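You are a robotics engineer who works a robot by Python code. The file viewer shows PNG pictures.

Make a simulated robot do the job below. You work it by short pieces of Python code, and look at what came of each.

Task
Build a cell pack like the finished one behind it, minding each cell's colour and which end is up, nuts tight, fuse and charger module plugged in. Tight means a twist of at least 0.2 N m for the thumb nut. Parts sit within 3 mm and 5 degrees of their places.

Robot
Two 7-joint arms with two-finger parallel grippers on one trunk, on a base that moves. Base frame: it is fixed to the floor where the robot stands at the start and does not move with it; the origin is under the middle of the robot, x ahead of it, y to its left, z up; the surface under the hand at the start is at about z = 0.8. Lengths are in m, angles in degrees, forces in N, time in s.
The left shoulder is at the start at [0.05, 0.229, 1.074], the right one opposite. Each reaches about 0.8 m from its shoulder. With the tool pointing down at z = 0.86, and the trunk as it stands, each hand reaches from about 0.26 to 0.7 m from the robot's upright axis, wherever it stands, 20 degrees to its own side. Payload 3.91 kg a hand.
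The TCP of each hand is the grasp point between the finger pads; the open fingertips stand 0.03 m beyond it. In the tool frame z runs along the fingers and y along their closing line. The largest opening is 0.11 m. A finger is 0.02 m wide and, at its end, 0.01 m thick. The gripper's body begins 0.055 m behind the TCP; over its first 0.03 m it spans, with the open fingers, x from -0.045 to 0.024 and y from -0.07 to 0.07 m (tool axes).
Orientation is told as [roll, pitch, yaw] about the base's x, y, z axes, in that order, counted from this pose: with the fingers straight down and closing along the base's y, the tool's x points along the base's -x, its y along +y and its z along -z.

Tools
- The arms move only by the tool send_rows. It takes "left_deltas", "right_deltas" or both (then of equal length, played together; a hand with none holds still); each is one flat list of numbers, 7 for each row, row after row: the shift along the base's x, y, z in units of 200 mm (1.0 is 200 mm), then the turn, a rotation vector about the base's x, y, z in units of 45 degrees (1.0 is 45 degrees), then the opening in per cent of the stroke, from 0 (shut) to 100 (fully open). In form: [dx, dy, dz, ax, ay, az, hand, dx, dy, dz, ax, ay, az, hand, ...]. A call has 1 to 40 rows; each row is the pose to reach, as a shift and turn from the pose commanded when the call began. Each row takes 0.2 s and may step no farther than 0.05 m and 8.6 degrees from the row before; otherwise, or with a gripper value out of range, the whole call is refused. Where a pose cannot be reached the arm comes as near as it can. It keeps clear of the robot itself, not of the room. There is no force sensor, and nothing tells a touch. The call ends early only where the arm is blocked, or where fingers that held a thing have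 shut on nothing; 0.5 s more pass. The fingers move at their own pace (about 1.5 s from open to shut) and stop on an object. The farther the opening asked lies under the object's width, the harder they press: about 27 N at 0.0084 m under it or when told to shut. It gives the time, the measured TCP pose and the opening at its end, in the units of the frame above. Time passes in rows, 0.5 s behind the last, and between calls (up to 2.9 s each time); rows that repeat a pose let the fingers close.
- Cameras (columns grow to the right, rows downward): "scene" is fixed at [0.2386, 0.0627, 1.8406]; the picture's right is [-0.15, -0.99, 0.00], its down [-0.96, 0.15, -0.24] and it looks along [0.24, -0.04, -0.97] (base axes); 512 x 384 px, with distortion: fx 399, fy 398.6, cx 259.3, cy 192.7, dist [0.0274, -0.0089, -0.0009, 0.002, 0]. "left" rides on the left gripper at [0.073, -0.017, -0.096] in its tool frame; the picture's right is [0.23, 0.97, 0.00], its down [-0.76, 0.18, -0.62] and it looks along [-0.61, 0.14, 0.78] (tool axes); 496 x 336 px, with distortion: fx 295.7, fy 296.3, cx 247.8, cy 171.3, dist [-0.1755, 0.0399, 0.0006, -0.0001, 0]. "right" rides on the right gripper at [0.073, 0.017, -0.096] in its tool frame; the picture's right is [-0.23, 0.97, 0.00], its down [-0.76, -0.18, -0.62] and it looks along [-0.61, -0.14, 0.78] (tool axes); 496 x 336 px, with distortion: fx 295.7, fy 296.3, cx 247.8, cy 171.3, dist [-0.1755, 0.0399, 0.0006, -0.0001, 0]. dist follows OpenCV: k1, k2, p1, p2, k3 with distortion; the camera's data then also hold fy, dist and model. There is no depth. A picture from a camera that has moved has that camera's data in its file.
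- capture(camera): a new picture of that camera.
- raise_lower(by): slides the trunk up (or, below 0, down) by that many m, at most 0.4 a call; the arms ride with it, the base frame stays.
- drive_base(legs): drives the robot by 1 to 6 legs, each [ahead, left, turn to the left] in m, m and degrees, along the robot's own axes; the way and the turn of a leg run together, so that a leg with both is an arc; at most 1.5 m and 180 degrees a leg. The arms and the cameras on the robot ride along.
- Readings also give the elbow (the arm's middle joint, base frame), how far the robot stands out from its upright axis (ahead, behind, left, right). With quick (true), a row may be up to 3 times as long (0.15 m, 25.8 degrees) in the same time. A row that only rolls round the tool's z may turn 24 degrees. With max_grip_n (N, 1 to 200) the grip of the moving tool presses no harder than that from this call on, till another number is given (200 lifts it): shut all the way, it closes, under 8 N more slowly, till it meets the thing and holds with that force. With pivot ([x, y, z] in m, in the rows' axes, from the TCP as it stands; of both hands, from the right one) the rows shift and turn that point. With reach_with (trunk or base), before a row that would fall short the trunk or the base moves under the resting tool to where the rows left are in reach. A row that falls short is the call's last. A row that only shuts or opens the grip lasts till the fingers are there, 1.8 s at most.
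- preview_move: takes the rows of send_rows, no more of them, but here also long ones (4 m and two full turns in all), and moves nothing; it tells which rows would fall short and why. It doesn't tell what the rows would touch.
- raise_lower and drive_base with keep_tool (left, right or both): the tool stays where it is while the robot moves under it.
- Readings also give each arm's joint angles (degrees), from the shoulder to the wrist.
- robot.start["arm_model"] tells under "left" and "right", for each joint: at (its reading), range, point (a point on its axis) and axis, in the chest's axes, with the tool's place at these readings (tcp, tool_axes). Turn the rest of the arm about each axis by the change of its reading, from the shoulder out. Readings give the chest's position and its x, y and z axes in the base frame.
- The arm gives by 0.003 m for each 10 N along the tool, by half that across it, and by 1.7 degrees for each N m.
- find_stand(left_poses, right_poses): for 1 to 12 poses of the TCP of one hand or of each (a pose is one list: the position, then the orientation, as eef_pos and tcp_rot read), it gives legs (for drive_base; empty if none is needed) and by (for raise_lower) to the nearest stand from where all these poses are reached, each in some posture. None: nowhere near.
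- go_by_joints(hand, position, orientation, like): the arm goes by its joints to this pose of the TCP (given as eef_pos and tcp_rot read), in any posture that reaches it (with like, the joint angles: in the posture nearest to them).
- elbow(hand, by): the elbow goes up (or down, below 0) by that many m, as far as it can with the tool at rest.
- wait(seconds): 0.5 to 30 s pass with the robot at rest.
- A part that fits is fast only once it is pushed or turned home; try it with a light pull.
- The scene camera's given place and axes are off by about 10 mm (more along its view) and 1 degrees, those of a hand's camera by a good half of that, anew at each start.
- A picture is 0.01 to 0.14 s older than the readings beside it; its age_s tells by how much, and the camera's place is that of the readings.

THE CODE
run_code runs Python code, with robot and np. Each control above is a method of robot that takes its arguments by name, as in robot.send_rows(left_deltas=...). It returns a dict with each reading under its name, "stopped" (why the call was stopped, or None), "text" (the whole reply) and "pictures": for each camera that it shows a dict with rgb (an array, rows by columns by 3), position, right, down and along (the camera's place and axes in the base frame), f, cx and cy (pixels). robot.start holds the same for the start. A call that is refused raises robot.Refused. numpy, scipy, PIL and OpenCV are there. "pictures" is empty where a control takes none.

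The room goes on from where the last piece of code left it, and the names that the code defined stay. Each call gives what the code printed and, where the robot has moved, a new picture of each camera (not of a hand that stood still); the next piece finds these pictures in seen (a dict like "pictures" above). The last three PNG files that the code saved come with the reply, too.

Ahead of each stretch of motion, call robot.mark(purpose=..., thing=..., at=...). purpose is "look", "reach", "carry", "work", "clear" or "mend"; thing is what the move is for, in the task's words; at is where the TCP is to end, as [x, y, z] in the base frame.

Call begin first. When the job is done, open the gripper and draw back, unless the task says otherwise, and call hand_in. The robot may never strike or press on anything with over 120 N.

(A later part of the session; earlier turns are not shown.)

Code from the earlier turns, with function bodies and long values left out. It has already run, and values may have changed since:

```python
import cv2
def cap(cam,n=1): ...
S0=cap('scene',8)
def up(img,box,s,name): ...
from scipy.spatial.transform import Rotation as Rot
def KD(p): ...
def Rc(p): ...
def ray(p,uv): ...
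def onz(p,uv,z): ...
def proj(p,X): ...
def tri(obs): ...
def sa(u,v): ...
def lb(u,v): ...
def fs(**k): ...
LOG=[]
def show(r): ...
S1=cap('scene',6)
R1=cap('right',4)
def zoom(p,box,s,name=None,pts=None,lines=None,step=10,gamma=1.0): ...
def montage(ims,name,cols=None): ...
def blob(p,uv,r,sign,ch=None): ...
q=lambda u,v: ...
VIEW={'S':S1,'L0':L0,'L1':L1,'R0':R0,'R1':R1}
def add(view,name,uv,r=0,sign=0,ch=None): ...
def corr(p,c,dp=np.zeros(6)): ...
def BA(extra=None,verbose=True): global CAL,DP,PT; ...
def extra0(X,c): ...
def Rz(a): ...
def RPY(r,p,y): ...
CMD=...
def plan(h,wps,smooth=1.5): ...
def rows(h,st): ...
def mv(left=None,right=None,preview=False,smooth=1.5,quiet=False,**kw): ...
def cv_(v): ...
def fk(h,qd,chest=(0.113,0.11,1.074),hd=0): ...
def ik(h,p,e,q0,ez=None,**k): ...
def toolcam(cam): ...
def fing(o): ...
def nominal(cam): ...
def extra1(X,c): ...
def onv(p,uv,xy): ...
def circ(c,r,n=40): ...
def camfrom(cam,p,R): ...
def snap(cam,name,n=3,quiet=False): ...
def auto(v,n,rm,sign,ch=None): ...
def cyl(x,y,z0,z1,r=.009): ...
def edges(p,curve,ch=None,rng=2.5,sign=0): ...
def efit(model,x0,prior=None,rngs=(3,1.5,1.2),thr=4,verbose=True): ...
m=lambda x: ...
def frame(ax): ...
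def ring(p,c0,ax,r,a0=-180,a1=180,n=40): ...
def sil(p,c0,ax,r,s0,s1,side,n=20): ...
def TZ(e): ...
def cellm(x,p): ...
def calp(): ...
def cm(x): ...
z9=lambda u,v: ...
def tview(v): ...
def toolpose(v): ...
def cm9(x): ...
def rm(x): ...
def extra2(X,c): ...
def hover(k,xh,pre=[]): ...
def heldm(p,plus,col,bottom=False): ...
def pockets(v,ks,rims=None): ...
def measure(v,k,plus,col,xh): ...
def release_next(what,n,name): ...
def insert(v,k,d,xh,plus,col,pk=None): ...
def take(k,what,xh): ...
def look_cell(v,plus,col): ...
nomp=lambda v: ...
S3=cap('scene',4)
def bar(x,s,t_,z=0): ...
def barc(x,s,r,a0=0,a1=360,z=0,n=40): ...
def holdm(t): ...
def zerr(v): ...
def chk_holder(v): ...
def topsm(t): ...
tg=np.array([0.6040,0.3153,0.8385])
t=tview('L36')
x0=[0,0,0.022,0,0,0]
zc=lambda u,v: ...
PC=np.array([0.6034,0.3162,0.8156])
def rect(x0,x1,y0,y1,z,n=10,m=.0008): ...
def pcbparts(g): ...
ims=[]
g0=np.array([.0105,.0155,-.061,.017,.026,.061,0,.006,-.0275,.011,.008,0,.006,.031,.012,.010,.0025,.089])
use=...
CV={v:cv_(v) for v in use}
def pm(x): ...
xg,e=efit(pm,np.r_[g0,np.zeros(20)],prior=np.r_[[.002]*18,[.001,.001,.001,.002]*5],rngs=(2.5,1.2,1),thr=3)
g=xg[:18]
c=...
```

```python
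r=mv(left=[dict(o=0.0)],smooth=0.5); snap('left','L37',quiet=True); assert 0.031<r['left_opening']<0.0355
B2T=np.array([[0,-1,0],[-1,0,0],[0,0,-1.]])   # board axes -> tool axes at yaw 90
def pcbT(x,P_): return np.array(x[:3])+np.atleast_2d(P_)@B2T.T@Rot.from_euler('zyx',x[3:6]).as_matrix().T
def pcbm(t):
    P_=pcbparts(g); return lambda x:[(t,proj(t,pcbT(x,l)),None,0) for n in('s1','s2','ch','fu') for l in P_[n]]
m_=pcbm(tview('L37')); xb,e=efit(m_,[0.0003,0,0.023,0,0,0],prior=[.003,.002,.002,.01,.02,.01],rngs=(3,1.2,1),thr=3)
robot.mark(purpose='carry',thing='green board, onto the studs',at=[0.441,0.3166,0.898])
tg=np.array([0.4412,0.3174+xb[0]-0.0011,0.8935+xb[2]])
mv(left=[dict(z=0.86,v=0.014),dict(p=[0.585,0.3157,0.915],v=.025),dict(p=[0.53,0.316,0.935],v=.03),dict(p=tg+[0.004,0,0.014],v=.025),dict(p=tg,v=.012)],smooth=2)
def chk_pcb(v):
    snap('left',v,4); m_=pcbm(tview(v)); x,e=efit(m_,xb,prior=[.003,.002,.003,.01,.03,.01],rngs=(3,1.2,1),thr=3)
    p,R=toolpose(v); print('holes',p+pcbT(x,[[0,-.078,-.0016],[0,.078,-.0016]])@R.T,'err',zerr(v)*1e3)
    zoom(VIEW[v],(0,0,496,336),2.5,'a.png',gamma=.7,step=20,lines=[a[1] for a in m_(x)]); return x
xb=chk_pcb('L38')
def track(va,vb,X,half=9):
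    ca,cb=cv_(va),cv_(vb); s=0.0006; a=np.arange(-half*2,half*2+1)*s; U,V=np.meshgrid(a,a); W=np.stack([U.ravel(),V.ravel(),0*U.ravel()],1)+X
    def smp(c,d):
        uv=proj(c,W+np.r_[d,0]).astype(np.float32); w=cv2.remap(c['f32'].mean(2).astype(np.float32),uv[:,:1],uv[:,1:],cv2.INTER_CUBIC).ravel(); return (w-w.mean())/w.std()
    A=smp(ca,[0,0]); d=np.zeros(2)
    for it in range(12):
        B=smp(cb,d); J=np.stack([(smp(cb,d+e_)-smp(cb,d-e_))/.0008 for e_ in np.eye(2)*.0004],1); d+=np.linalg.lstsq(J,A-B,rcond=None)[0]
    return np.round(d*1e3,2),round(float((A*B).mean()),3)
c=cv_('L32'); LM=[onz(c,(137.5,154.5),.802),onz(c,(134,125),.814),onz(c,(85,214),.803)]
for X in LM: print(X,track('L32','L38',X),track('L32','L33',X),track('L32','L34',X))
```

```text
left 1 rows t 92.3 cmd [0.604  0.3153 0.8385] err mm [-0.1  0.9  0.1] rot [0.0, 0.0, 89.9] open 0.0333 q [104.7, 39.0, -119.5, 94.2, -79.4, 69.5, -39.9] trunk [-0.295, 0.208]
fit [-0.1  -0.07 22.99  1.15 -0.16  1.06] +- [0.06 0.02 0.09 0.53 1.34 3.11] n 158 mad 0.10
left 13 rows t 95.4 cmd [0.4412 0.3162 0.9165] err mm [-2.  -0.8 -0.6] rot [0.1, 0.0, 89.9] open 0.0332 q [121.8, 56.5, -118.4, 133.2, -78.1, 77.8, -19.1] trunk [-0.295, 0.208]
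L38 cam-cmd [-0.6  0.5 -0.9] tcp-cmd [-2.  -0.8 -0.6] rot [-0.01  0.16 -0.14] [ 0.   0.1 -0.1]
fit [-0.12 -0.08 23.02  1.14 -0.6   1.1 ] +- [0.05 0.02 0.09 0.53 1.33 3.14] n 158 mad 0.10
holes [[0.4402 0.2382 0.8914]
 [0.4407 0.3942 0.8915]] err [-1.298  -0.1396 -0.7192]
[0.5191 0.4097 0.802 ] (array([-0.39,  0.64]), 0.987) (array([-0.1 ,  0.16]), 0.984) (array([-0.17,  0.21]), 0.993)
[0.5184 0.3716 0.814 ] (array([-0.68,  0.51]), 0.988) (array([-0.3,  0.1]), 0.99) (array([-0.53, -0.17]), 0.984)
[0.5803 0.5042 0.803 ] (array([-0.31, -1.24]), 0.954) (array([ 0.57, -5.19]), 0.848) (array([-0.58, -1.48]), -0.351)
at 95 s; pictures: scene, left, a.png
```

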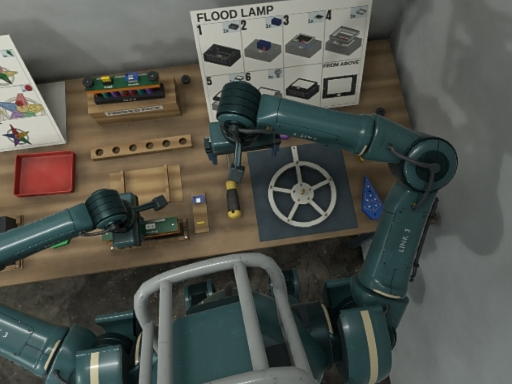

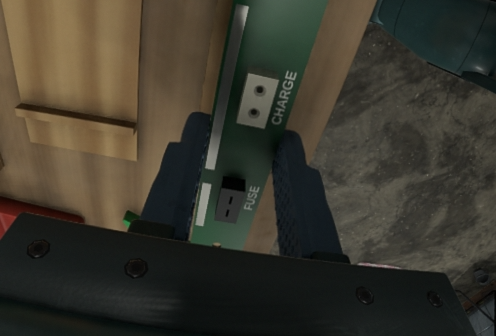

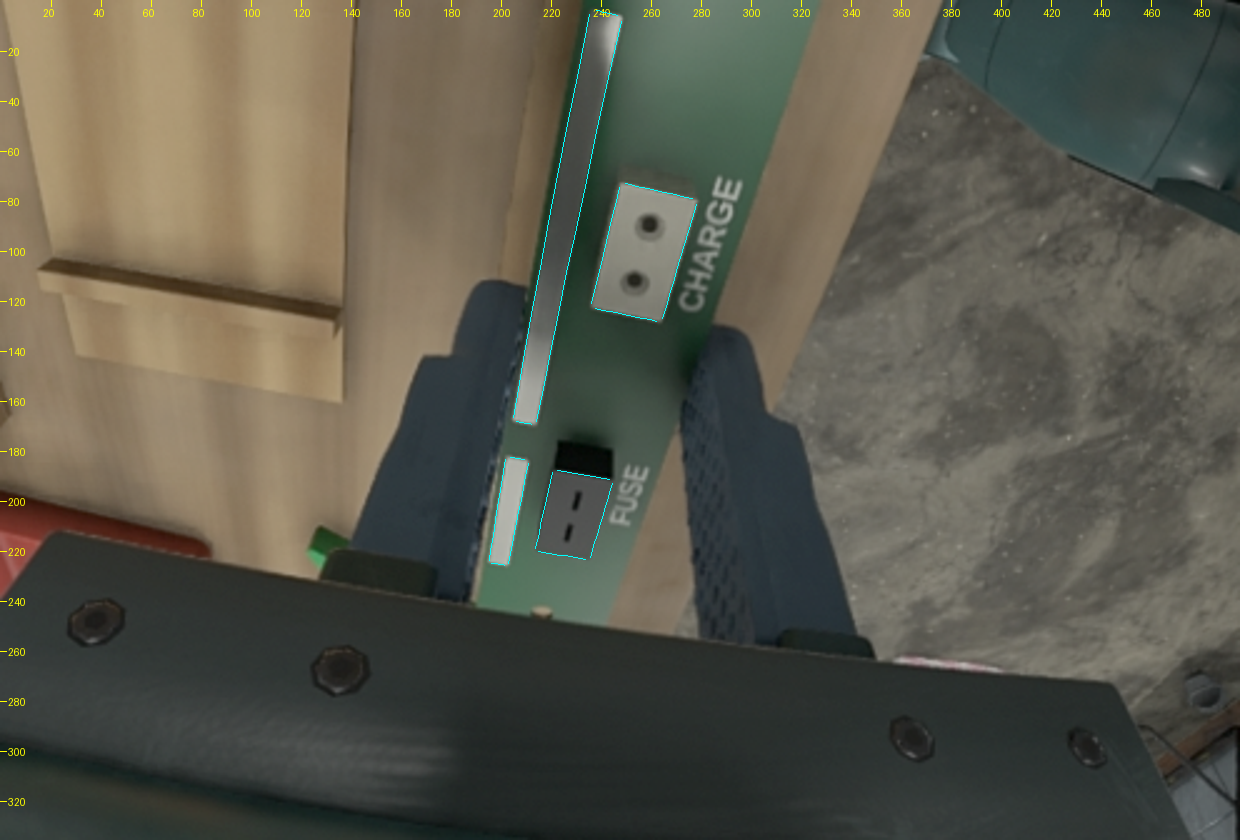

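```python
mv(left=[dict(d=[0.0,0.0008,-0.002],n=1),dict(d=[0,0,-0.008],v=0.005)],smooth=1)
x=chk_pcb('L39'); assert zerr('L39')[2]<0.0012 and abs(x[4]-xb[4])<.008 and abs(x[2]-xb[2])<.0005
mv(left=[dict(d=[0,0,-0.0095],v=0.005)],smooth=1)
x=chk_pcb('L40')
S4=cap('scene',4); zoom(S4,(90,190,220,260),8,'b.png')
```

```text
left 4 rows t 96.6 cmd [0.4412 0.317  0.9065] err mm [-1.2  2.2 -0.6] rot [0.0, 0.0, 89.9] open 0.0332 q [120.5, 56.6, -119.1, 133.4, -80.0, 76.9, -18.8] trunk [-0.295, 0.208]
L39 cam-cmd [-0.1  0.4 -0.6] tcp-cmd [-1.2  2.2 -0.6] rot [-0.03  0.02 -0.24] [ 0.   0.  -0.1]
fit [-0.11 -0.08 23.01  1.23 -0.44  1.27] +- [0.05 0.02 0.09 0.52 1.33 3.13] n 158 mad 0.10
holes [[0.4406 0.2399 0.8815]
 [0.4412 0.3959 0.8815]] err [-0.6688  1.3066 -0.6037]
left 3 rows t 97.4 cmd [0.4412 0.317  0.897 ] err mm [-1.1  0.4  7.7] rot [-0.2, 0.1, 89.8] open 0.0332 q [120.0, 56.9, -119.1, 133.3, -80.5, 76.7, -18.9] trunk [-0.295, 0.208]
L40 cam-cmd [0.2 1.6 7.9] tcp-cmd [-1.1  0.4  7.7] rot [-0.08 -0.26 -0.24] [-0.1 -0.2 -0.2]
fit [-0.1  -0.08 23.    1.2  -0.39  1.25] +- [0.05 0.02 0.09 0.53 1.33 3.14] n 158 mad 0.09
holes [[0.4408 0.2397 0.8772]
 [0.4415 0.3957 0.877 ]] err [-0.4292  1.0163  7.8247]
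at 97 s; pictures: scene, left, a.png, b.png
```

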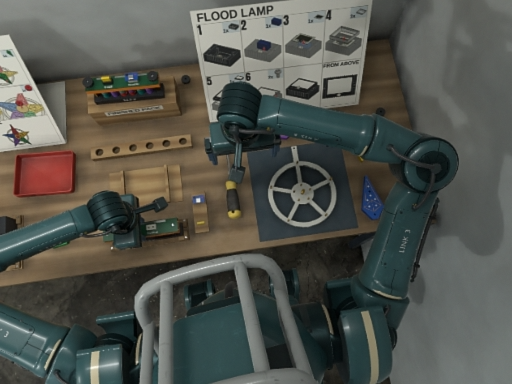

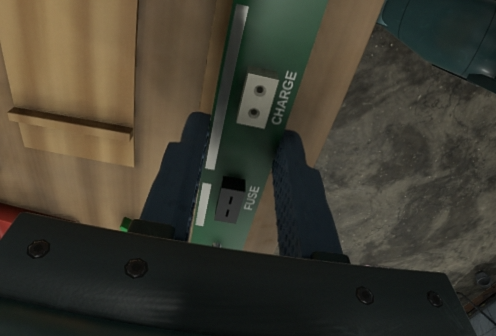

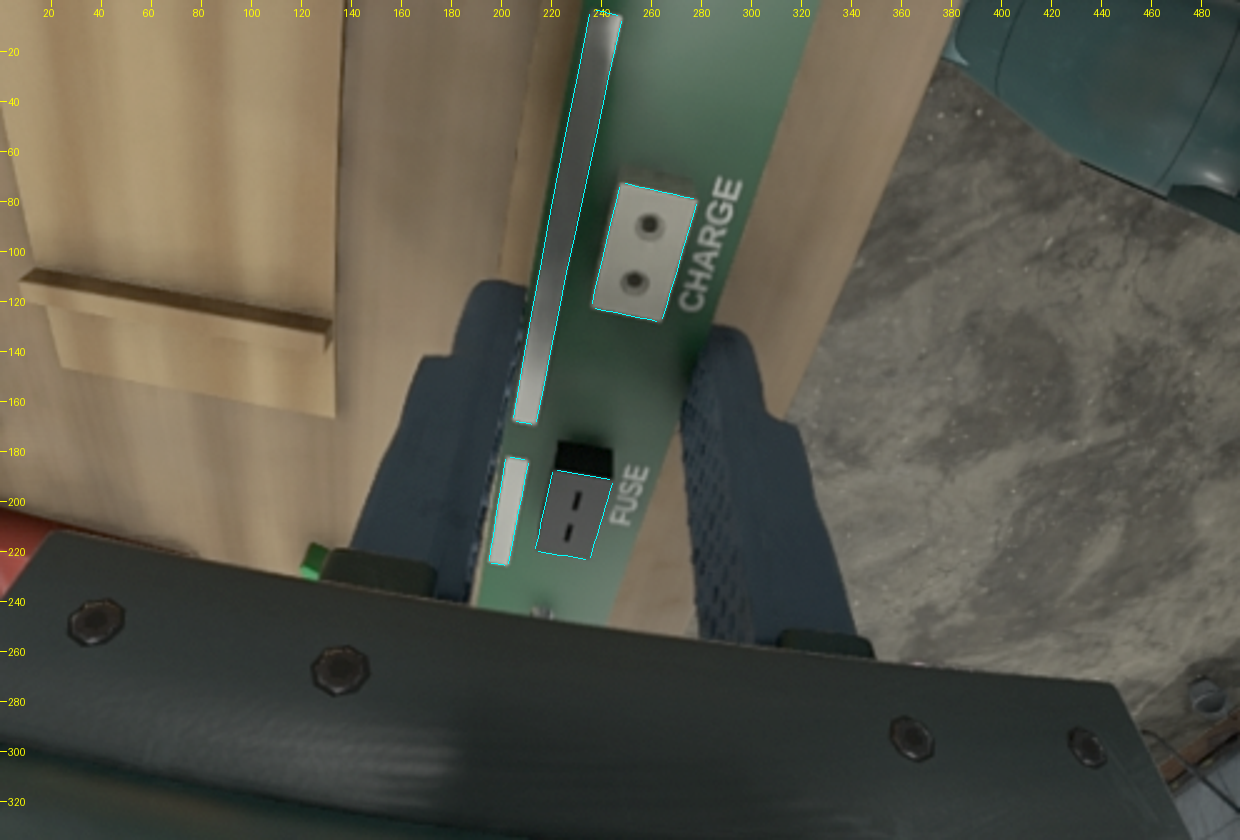

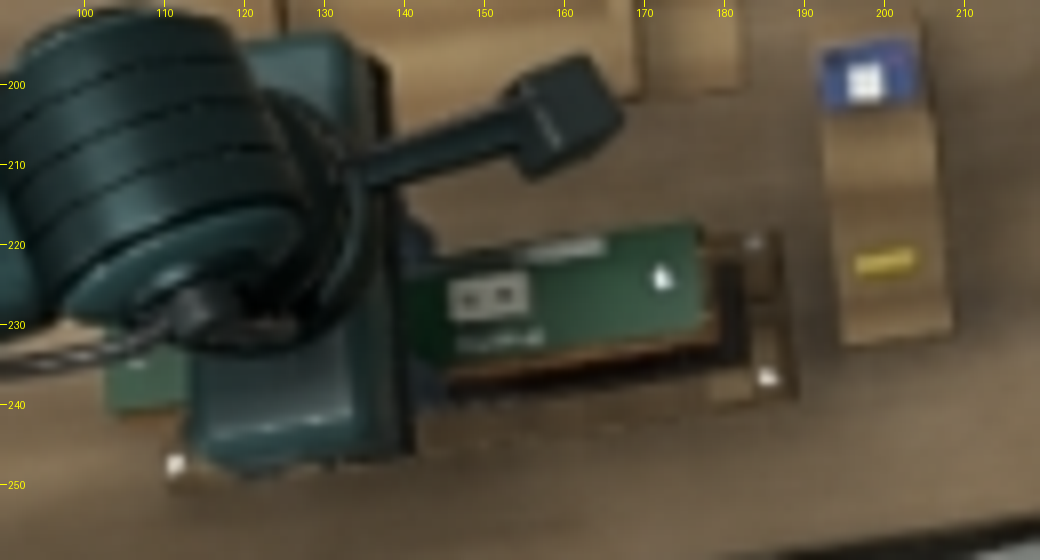

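```python
robot.mark(purpose='clear',thing='green board',at=[0.441,0.317,0.907])
st=np.array([[0.4412,0.317,0.902,0,0,90,0],[0.4412,0.317,0.906,0,0,90,0],[0.4412,0.317,0.9065,0,0,90,0.0],[0.4412,0.317,0.9065,0,0,90,0.046]])
mv(left=st)
snap('left','L41',4); m_=pcbm(tview('L41')); x,e=efit(m_,xb+[0,0,.008,0,0,0],prior=[.003,.002,.003,.01,.03,.01],rngs=(4,2,1.2,1),thr=3)
p,R=toolpose('L41'); print('holes',p+pcbT(x,[[0,-.078,-.0016],[0,.078,-.0016]])@R.T)
zoom(VIEW['L41'],(170,0,350,260),4,'a.png',gamma=.7,lines=[a[1] for a in m_(x)])
S4=cap('scene',6); zoom(S4,(90,190,220,260),8,'b.png')
montage([zoom(S4,(160,55,215,125),7,gamma=.7),zoom(R1,(330,170,385,240),7,gamma=.7),zoom(S4,(350,80,405,150),7,gamma=.7),zoom(R1,(30,150,85,220),7,gamma=.7),zoom(VIEW['L3'],(0,100,55,170),7,gamma=.6),zoom(S4,(125,55,180,125),7,gamma=.7)],'c.png',3)
```

```text
left 4 rows t 98.5 cmd [0.4412 0.317  0.9065] err mm [-0.2 -0.3 -0.8] rot [0.1, 0.0, 89.9] open 0.0459 q [120.2, 56.9, -118.7, 133.4, -80.0, 77.2, -18.9] trunk [-0.295, 0.208]
L41 cam-cmd [-0.1  1.1 -1. ] tcp-cmd [-0.2 -0.3 -0.8] rot [-0.01  0.06 -0.16] [ 0.   0.1 -0.1]
fit [ 0.   -0.02 30.66  1.08 -0.85  4.4 ] +- [0.12 0.03 0.19 0.62 1.97 3.48] n 149 mad 0.11
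holes [[0.4409 0.2392 0.8736]
 [0.4413 0.3952 0.8738]]
at 99 s; pictures: scene, left, a.png, b.png, c.png
```

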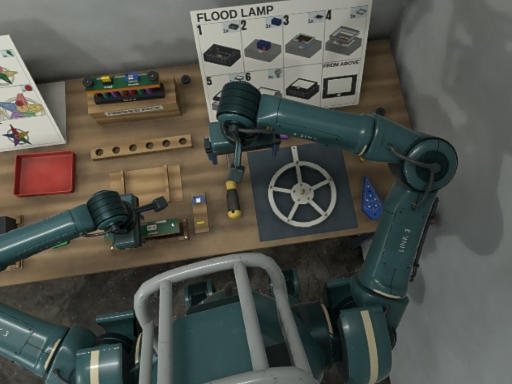

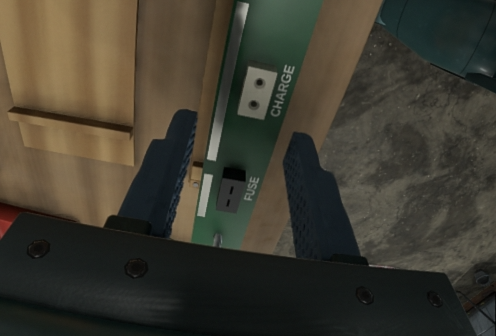

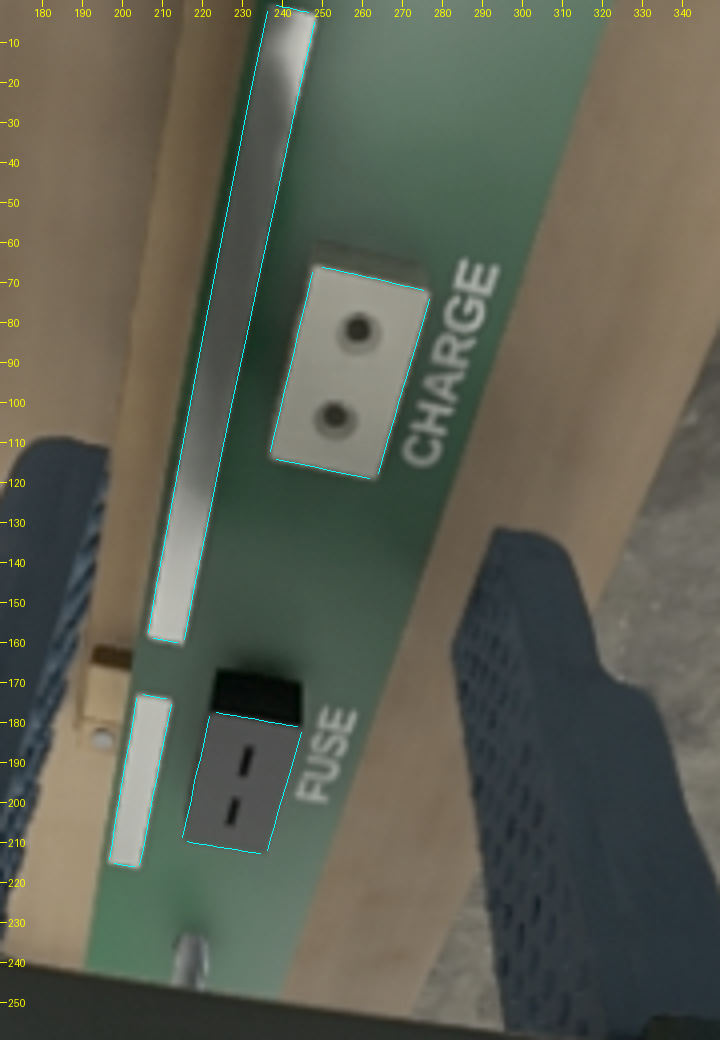

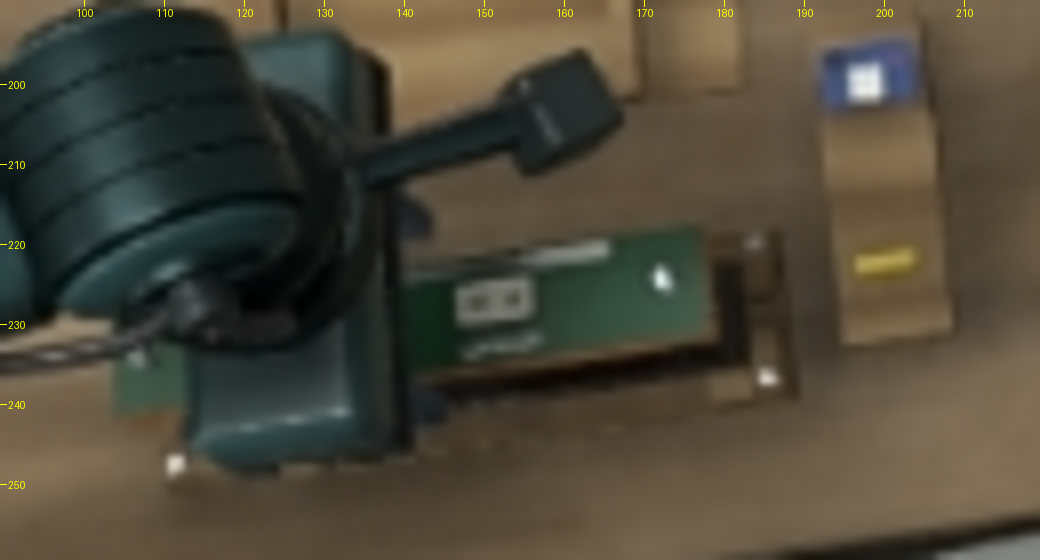

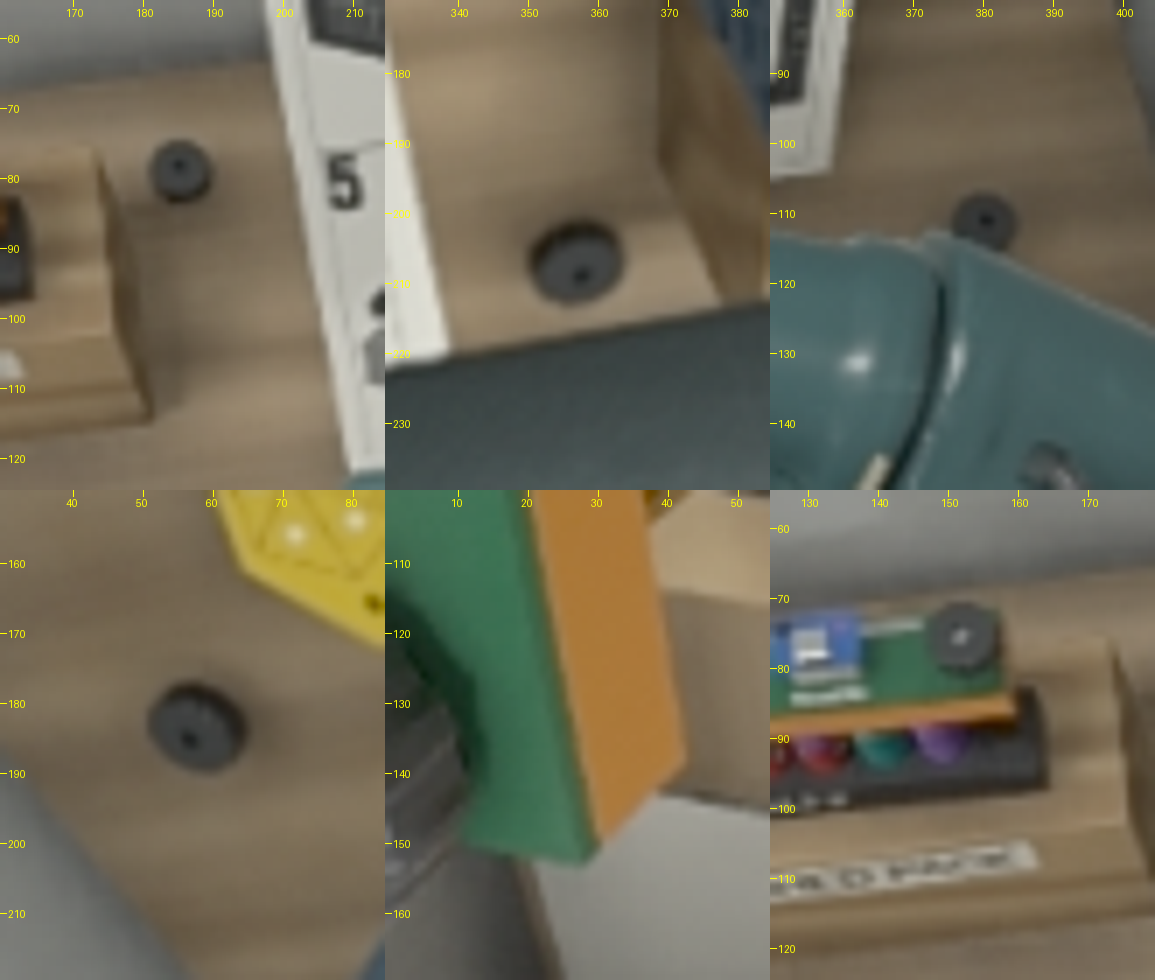

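```python
Sc=cv_('S'); cR=cv_('R1')
N1=tri([(Sc,(184.8,78.0)),(cR,(357.5,208.7))]); N2=tri([(Sc,(380.3,110.8)),(cR,(56.5,185))]); print(N1,N2)
print(onz(Sc,(184.8,78.0),.81),onz(cR,(357.5,208.7),.81),onz(Sc,(380.3,110.8),.81),onz(cR,(56.5,185),.81))
tc=toolcam('L'); print('body',onz(tc,(21,212),-.055),onz(tc,(445,272),-.055))
def boxl(x0,x1,y0,y1,z0,z1):
    L=[np.array([[x0,y0,z],[x1,y0,z],[x1,y1,z],[x0,y1,z],[x0,y0,z]]) for z in(z0,z1)]
    return L+[np.array([[x,y,z0],[x,y,z1]]) for x in(x0,x1) for y in(y0,y1)]
def gl(v,boxes):
    p,R=toolpose(v); return [proj(Sc,p+l@R.T) for b in boxes for l in boxl(*b)]
BX=[(-.045,.024,-.057,.057,-.055,-.115),(.06,.09,-.032,-.002,-.085,-.12)]
BXR=[BX[0],(.06,.09,.002,.032,-.085,-.12)]
montage([zoom(S4,(75,175,185,265),5.5,lines=gl('L41',BX),gamma=.7),zoom(S3,(80,140,190,230),5.5,lines=gl('L30',BX),gamma=.7),zoom(S1,(190,85,300,190),5.2,lines=gl('R1',BXR),gamma=.7),zoom(S1,(0,140,110,245),5.2,lines=gl('L1',BX),gamma=.7)],'a.png',2)
zoom(S0,(330,0,480,130),6,'b.png',gamma=.7)
montage([zoom(VIEW[v],(0,0,200,260),3,gamma=.6,step=20) for v in('L3','L15')],'c.png')
```

```text
(array([0.8727, 0.1794, 0.8114]), [array([ 0., -0.]), array([ 0.1, -0. ])]) (array([ 0.6911, -0.3482,  0.8112]), [array([0.1, 0.2]), array([0.2, 0.3])])
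[0.8735 0.1797 0.81  ] [0.8744 0.1797 0.81  ] [ 0.6923 -0.3486  0.81  ] [ 0.6912 -0.3495  0.81  ]
body [ 0.0228 -0.054  -0.055 ] [ 0.0234  0.0534 -0.055 ]
at 99 s; pictures: a.png, b.png, c.png
```

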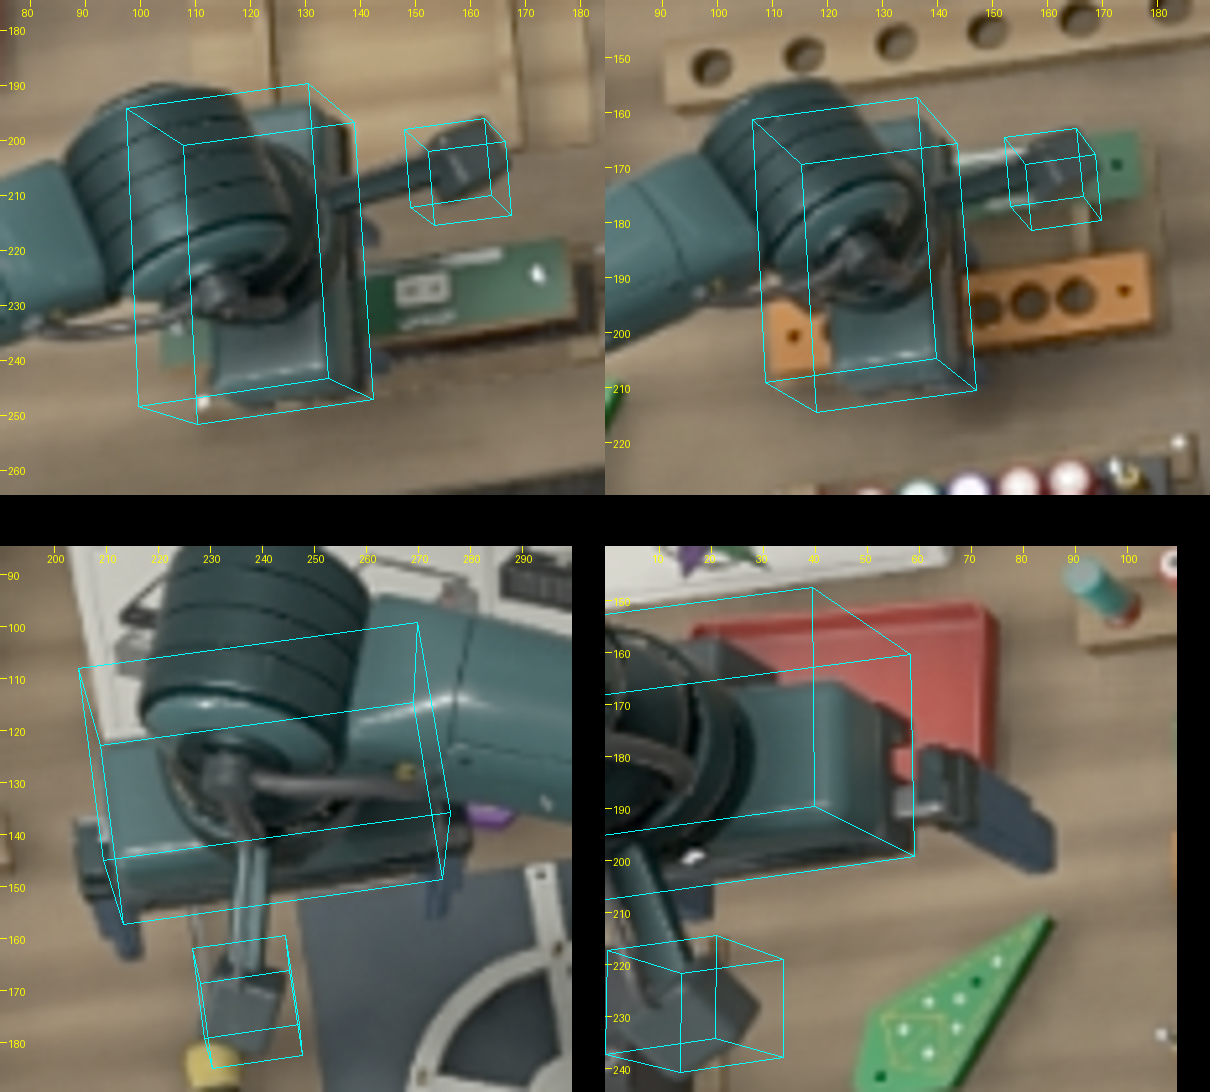

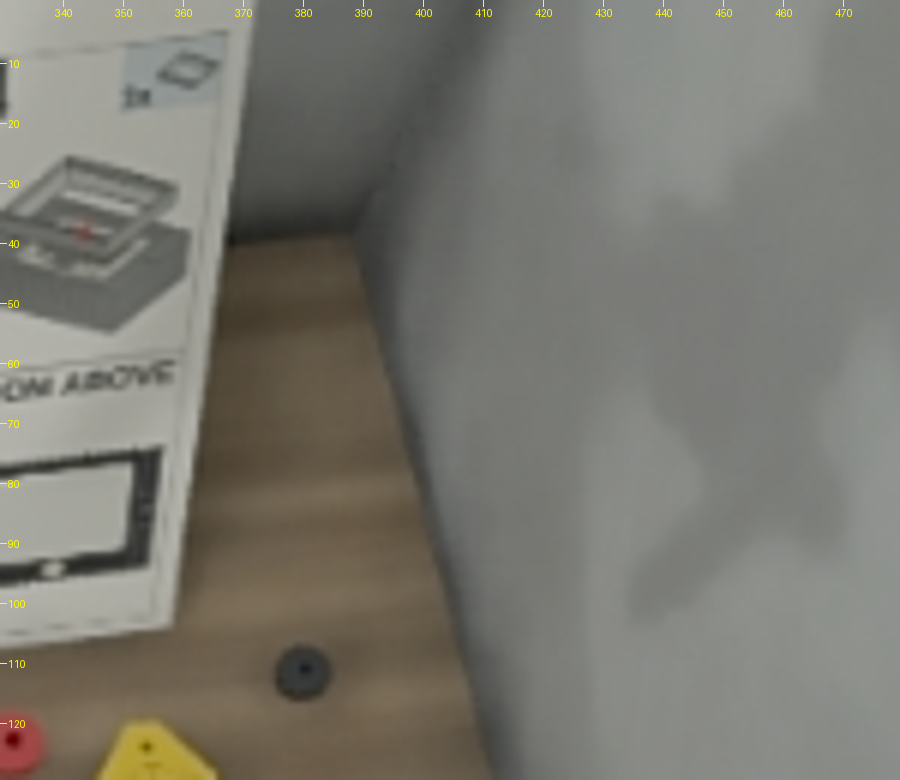

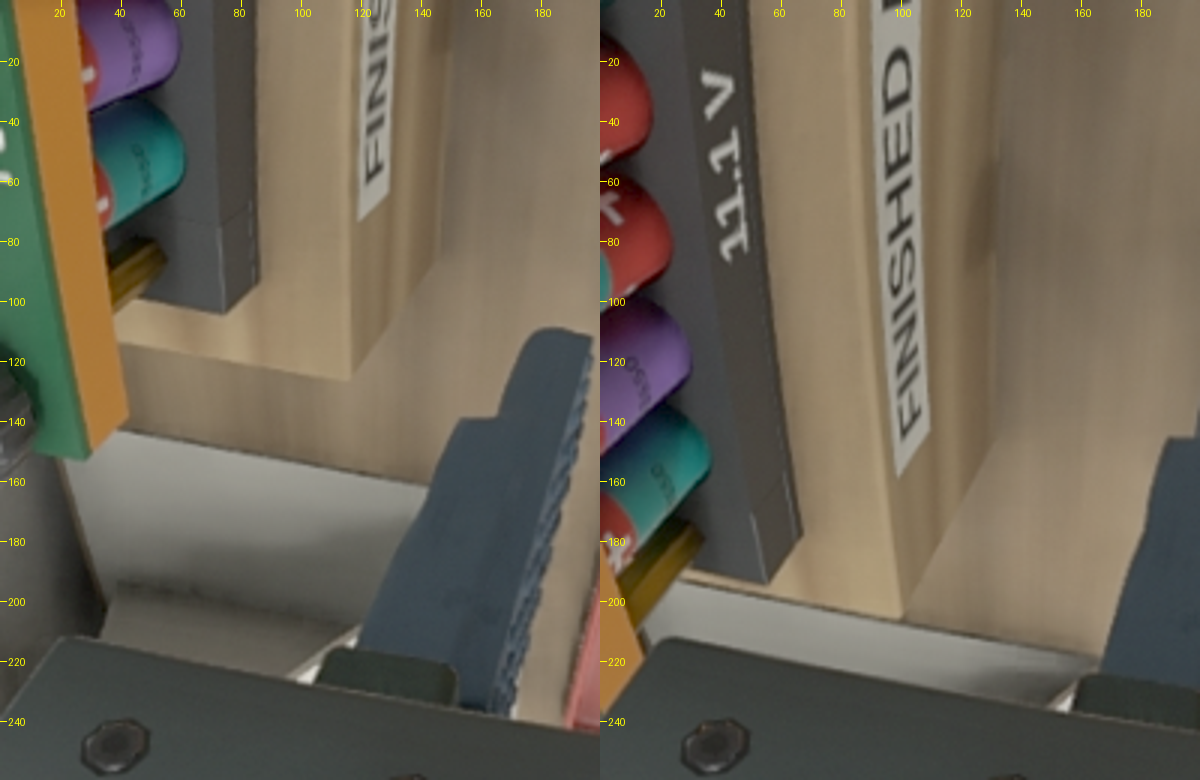

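```python
print('stand top FL',tri([(cv_('L3'),(116,126)),(cv_('L15'),(100,205.3)),(Sc,q(220,283))]))
print('pcb corner',tri([(cv_('L3'),(28.5,152.5)),(Sc,(85,90.3))]))
print('base corner',tri([(cv_('L3'),(74,104)),(cv_('L15'),(55,194))]))
for n,uv,z in[('far edge',(180,65),.8),('far edge',(196,63),.8),('corner',(388.5,38.5),.8),('right edge',(409,120),.8),('standBR',(173.3,75.5),.86),('standFR',(176,103),.86),('standfootR',(181,114),.8),('pcbFR',(157.3,83.5),.933),('pcbBR',(156.8,71.3),.933),('nutR',(151.6,75.4),.943),('nutL',(87.2,81.2),.943),('signfootL',(209.8,121.7),.803),('signfootR',(358,103.7),.803)]:
    print(n,onz(Sc,uv,z))
def ony(p,uv,y): o,d=ray(p,uv); return o+d*(y-o[1])/d[1]
print('sign top L',[ony(Sc,(190.3,10.6),y) for y in(.122,.124,.126)])
print('sign right edge',ony(Sc,(372.5,0),-.296),ony(Sc,(366,50),-.296))
print('wall corner',[ony(Sc,(407,10),y) for y in(-.425,-.44,-.45)])
print('floor edge',onz(Sc,(362,243),0),onz(Sc,(388,345),0))
print('far edge L3',onz(cv_('L3'),(27,178),.8),onz(cv_('L1'),q(560,600),.8),'plate',onz(cv_('L1'),q(617,607),.8))
zoom(S0,(170,0,390,130),5.5,'a.png',gamma=.8)
```

```text
stand top FL (array([0.7668, 0.4309, 0.8766]), [array([-1.1,  0. ]), array([1. , 0.1]), array([0.1, 0. ])])
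pcb corner (array([0.7861, 0.4065, 0.9504]), [array([-2.2, -0.4]), array([-0.1,  0.4])])
base corner (array([0.7879, 0.4073, 0.8951]), [array([-1.3, -0.3]), array([1.3, 0.2])])
far edge [0.9236 0.1904 0.8   ]
far edge [0.9235 0.1437 0.8   ]
corner [ 0.9208 -0.4268  0.8   ]
right edge [ 0.6574 -0.4251  0.8   ]
standBR [0.8545 0.2039 0.86  ]
standFR [0.7718 0.2044 0.86  ]
standfootR [0.7689 0.2027 0.8   ]
pcbFR [0.7917 0.2347 0.933 ]
pcbBR [0.8259 0.2331 0.933 ]
nutR [0.8098 0.2448 0.943 ]
nutL [0.816  0.4029 0.943 ]
signfootL [0.7325 0.1251 0.803 ]
signfootR [ 0.7261 -0.2944  0.803 ]
sign top L [array([0.8943, 0.122 , 1.049 ]), array([0.9154, 0.124 , 1.0238]), array([0.9365, 0.126 , 0.9985])]
sign right edge [ 0.8623 -0.296   1.0471] [ 0.8023 -0.296   0.9433]
wall corner [array([ 0.902 , -0.425 ,  0.9424]), array([ 0.9225, -0.44  ,  0.9149]), array([ 0.9361, -0.45  ,  0.8967])]
floor edge [ 0.4155 -0.4447  0.    ] [-0.0288 -0.4606  0.    ]
far edge L3 [0.9206 0.5822 0.8   ] [0.9215 0.471  0.8   ] plate [0.9194 0.5231 0.8   ]
at 99 s; pictures: a.png
```

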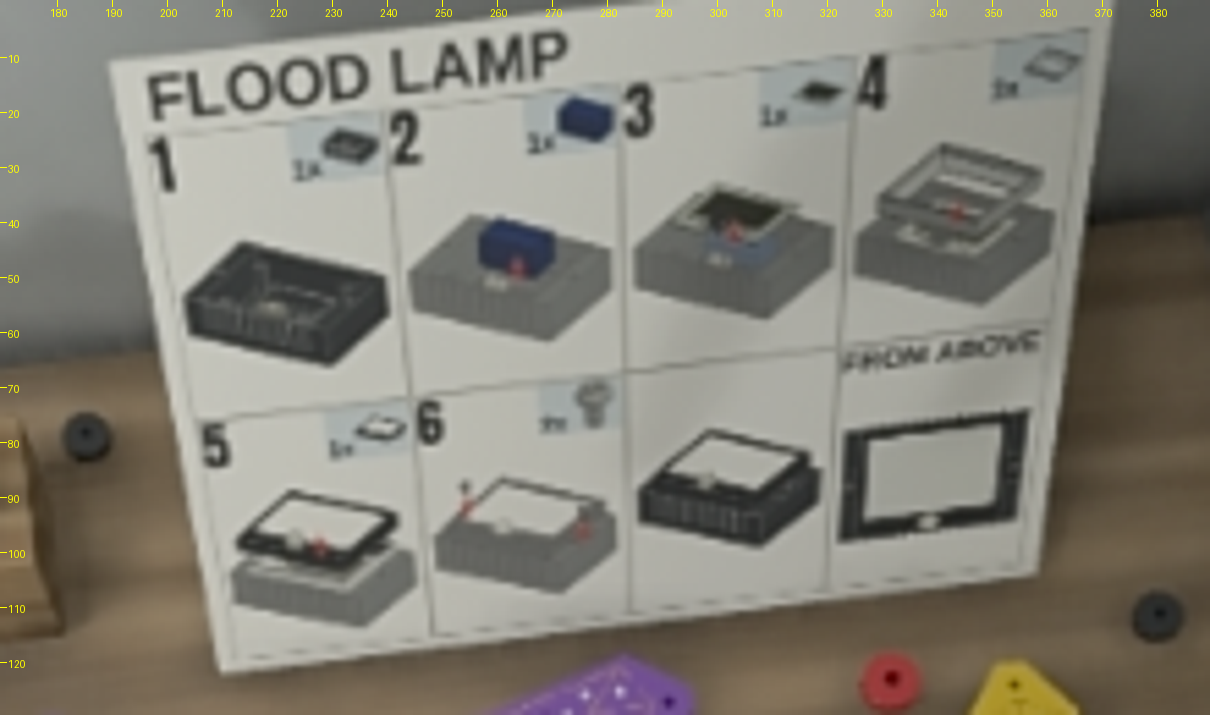

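```python
for x in(0.74,0.78,0.82,0.86):
    print(x,end=' '); fs(left_poses=[[x,0.34,0.89,0,0,0]],right_poses=[[x,-0.12,0.89,0,0,0]])
fs(left_poses=[[0.8735,0.188,0.833,0,0,0],[0.8735,0.188,1.0,0,0,0]])
fs(left_poses=[[0.8735,0.188,0.833,0,-7,0]])
print(LOG[-1]['text'])
qr=np.array(LOG[-1]['right_joint angles'])
for p_,e_ in(([0.6915,-0.349,0.833],[0,0,0]),([0.6915,-0.349,0.833],[0,0,-40]),([0.441,0.239,0.91],[0,0,0]),([0.441,0.239,0.91],[0,0,90]),([0.441,0.239,0.91],[0,0,110])):
    a,er=ik('right',p_,e_,qr); print(p_,e_,a.round(),round(er,2),fk('right',a)[2][3])
mv(right=[dict(p=[0.68,-0.335,0.92],o=0.05),dict(p=[0.6915,-0.349,0.833]),dict(z=0.93),dict(p=[0.441,0.239,0.93],yaw=90)],left=[dict(z=0.96),dict(p=[0.52,0.48,1.0],yaw=0)],preview=True) if False else None
```

```text
0.74 {'stopped': None, 'legs': [[0.075, 0.0, 0.0]], 'by': 0.0}
0.78 {'stopped': None, 'legs': [[0.075, 0.0, 0.0]], 'by': 0.0}
0.82 {'stopped': None, 'legs': None, 'by': None}
0.86 {'stopped': None, 'legs': None, 'by': None}
{'stopped': None, 'legs': [[0.0, 0.0, -60.0]], 'by': 0.0}
{'stopped': None, 'legs': [[0.0, 0.0, -60.0]], 'by': 0.0}
t: 98.5
left_eef_pos: [0.441, 0.3167, 0.9057]
left_tcp_rot: [0.1, 0.0, 89.9]
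left_opening: 0.0459
left_joint angles: [120.2, 56.9, -118.7, 133.4, -80.0, 77.2, -18.9]
left_elbow: [0.3296, 0.5888, 1.1588]
right_eef_pos: [0.5261, 0.048, 1.0851]
right_tcp_rot: [0.0, 0.0, 0.1]
right_opening: 0.1102
right_joint angles: [122.0, 23.9, -94.1, 93.9, -60.2, 96.8, -109.2]
right_elbow: [0.4119, -0.2245, 1.2276]
left joints allow a turn about the tool's z of: [150.0, -190.0]
trunk travel left (down, up): [-0.295, 0.208]
robot x, y, heading: [0.1081, 0.1118, -0.0]
stands out: [0.457, 0.295, 0.546, 0.395]
chest position: [0.1148, 0.1101, 1.0748]
chest axes: [[1.0, 0.0015, 0.0], [-0.0015, 1.0, 0.0], [0.0, 0.0, 1.0]]
[0.6915, -0.349, 0.833] [0, 0, 0] [  87.   49.  -95.   54.  -90.   81. -172.] 15.15 [ 0.3812 -0.3396  1.0595]
[0.6915, -0.349, 0.833] [0, 0, -40] [  93.   45. -111.   45.  -75.   78. -141.] 0.0 [ 0.3972 -0.323   1.0785]
[0.441, 0.239, 0.91] [0, 0, 0] [ 109.   -8. -102.   92.  -71.   76.  -84.] 0.0 [ 0.452  -0.0538  1.1674]
[0.441, 0.239, 0.91] [0, 0, 90] [ 100.   -7.  -94.   92.  -80.   84. -172.] 0.0 [ 0.4632 -0.0595  1.1273]
[0.441, 0.239, 0.91] [0, 0, 110] [  98.   -7.  -92.  101.  -90.   85. -172.] 43.62 [ 0.4655 -0.0637  1.1183]
at 99 s; pictures: scene
```

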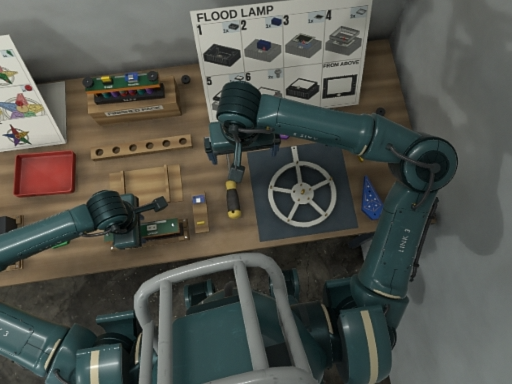

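```python
CMD['right'].update(p=np.array([0.5252,0.0482,1.0835]),e=np.array([0,0,0.1]))
Lw=[dict(z=0.935,v=.02),dict(p=[0.535,0.49,1.05],yaw=32,o=0.05,v=.022)]
Rw=[dict(p=[0.675,-0.325,0.93],yaw=-27,o=0.044,v=.04),dict(p=[0.6915,-0.349,0.875],yaw=-30,v=.025)]
r=mv(left=Lw,right=Rw,preview=True,smooth=2); assert 'every row' in r['text']
robot.mark(purpose='reach',thing='thumb nut',at=[0.6915,-0.349,0.833])
r=mv(left=Lw,right=Rw,smooth=2); print(r['right_elbow'],r['stands out'])
snap('right','R2'); c=cv_('R2')
zoom(c,(170,30,330,190),6,'a.png',gamma=.6,lines=[proj(c,circ([0.6915,-0.349,z],.012)) for z in(.8,.811)])
```

```text
16 every row is in reach
left 16 rows t 102.2 cmd [0.535 0.49  1.05 ] err mm [-1.   0.3 -3.1] rot [-0.1, 0.0, 32.0] open 0.049 q [129.5, 67.1, -110.3, 97.5, -73.0, 104.3, -118.2] trunk [-0.295, 0.208]
right 16 rows t 102.2 cmd [ 0.6915 -0.349   0.875 ] err mm [ 0.1 -0.5  1. ] rot [0.1, 0.0, -30.0] open 0.0436 q [95.9, 45.8, -106.9, 46.7, -78.1, 83.7, -150.3] trunk [-0.295, 0.208]
[0.3928, -0.3282, 1.0923] [0.627, 0.295, 0.572, 0.52]
R2 cam-cmd [ 1.1  0.4 -0.1] tcp-cmd [ 0.1 -0.5  1. ] rot [ 0.16 -0.08  0.07] [ 0.09 -0.05  0.  ]
at 102 s; pictures: scene, right, left, a.png
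```

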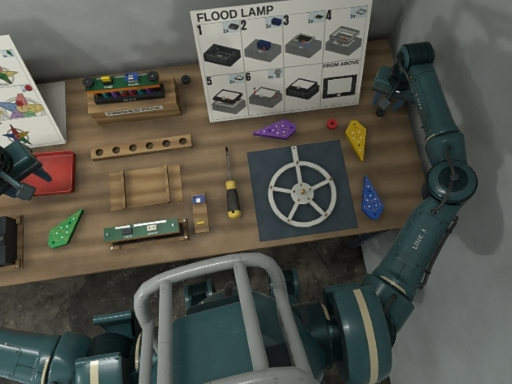

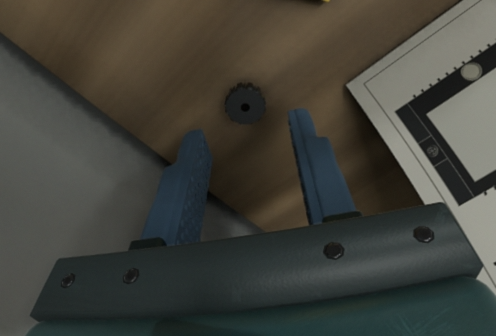

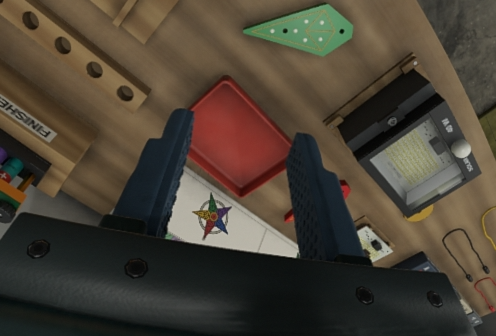

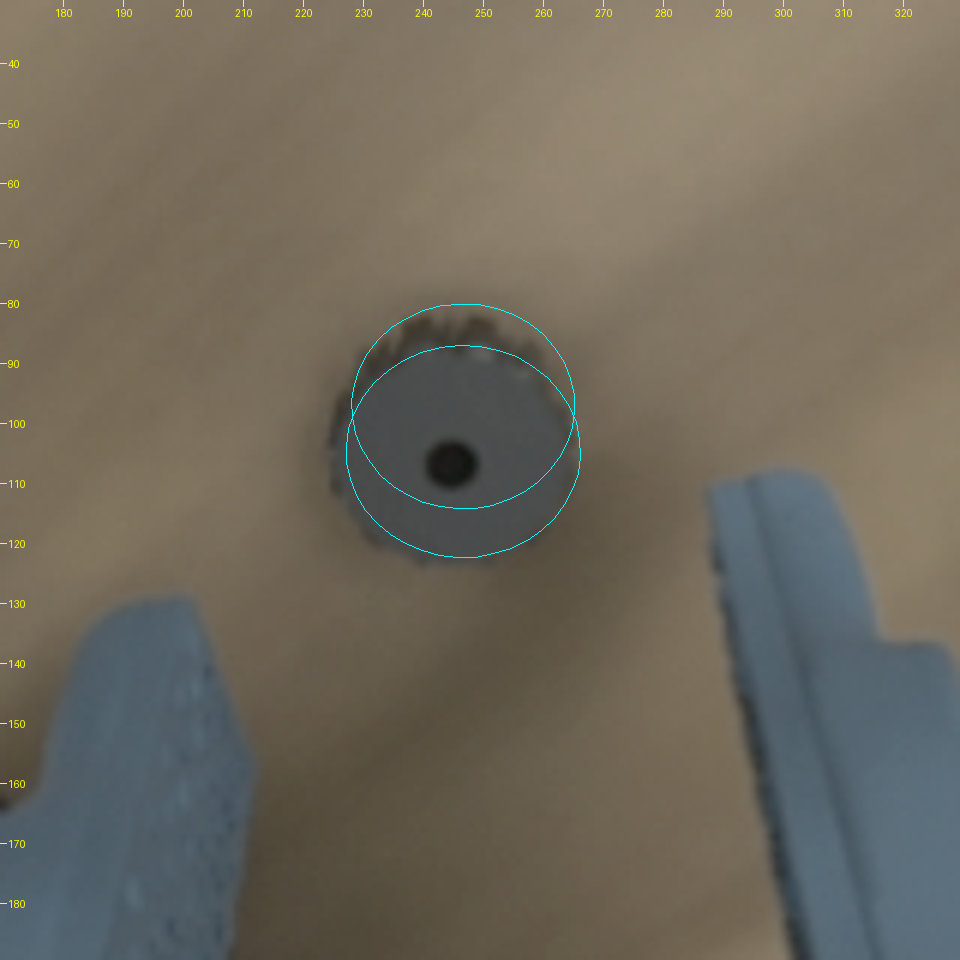

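```python
h=blob(c,(244.7,106.8),7,-1); nb=onz(c,(245,82.2),.8); p,R=toolpose('R2')
for z in(.809,.810,.811,.812,.813):
    X=onz(c,h,z); print(z,X,'r bottom',np.linalg.norm((nb-X)[:2]),'r far',np.linalg.norm(onz(c,(243,123.3),z)-X),'r side',np.linalg.norm(onz(c,(224.4,108),z)-X))
print(tri([(c,h),(Sc,(380.3,110.8)),(cR,(56.5,185))]))
X=onz(c,h,.811); tg=CMD['right']['p']+np.r_[(X-p)[:2],0]; tg[2]=0.832
mv(right=[dict(p=tg+[0,0,.012],v=.018,o=0.036),dict(p=tg,v=.008)])
snap('right','R3'); t=tview('R3'); h3=blob(t,proj(t,[0,0,.0215])[0],9,-1); print(h3,onz(t,h3,.0215),tri([(c,h),(cv_('R3'),h3)]))
zoom(t,(170,60,330,220),6,'a.png',gamma=.6,lines=[proj(t,circ([0,0,z],.012)) for z in(.0215,.0325)])
```

```text
0.809 [ 0.6922 -0.3513  0.809 ] r bottom 0.012751009929044703 r far 0.01172334969626179 r side 0.012790420686765502
0.81 [ 0.6918 -0.351   0.81  ] r bottom 0.012252304606856272 r far 0.011653379081461596 r side 0.01271408127676802
0.811 [ 0.6915 -0.3506  0.811 ] r bottom 0.011753599291181482 r far 0.0115834084666614 r side 0.012637741866770608
0.812 [ 0.6911 -0.3503  0.812 ] r bottom 0.011254893982886193 r far 0.011513437851861165 r side 0.012561402456773126
0.813 [ 0.6908 -0.3499  0.813 ] r bottom 0.010756188682996926 r far 0.01144346723706094 r side 0.012485063046775683
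(array([ 0.6921, -0.3501,  0.8094]), [array([ 1.3, -1.1]), array([0.5, 0.1]), array([0.2, 0.2])])
right 5 rows t 103.7 cmd [ 0.6911 -0.3506  0.832 ] err mm [1.6 0.3 1.6] rot [0.1, -0.1, -30.1] open 0.0355 q [90.9, 45.0, -106.6, 44.7, -78.0, 79.3, -151.3] trunk [-0.295, 0.208]
R3 cam-cmd [ 1.5  0.8 -0.1] tcp-cmd [1.6 0.3 1.6] rot [0.03 0.   0.01] [ 0.04 -0.14 -0.1 ]
[246.3242 142.296 ] [ 0.0013 -0.0003  0.0215] (array([ 0.694 , -0.353 ,  0.8041]), [array([ 0.1, -0. ]), array([-0.1,  0. ])])
at 104 s; pictures: scene, right, a.png
```

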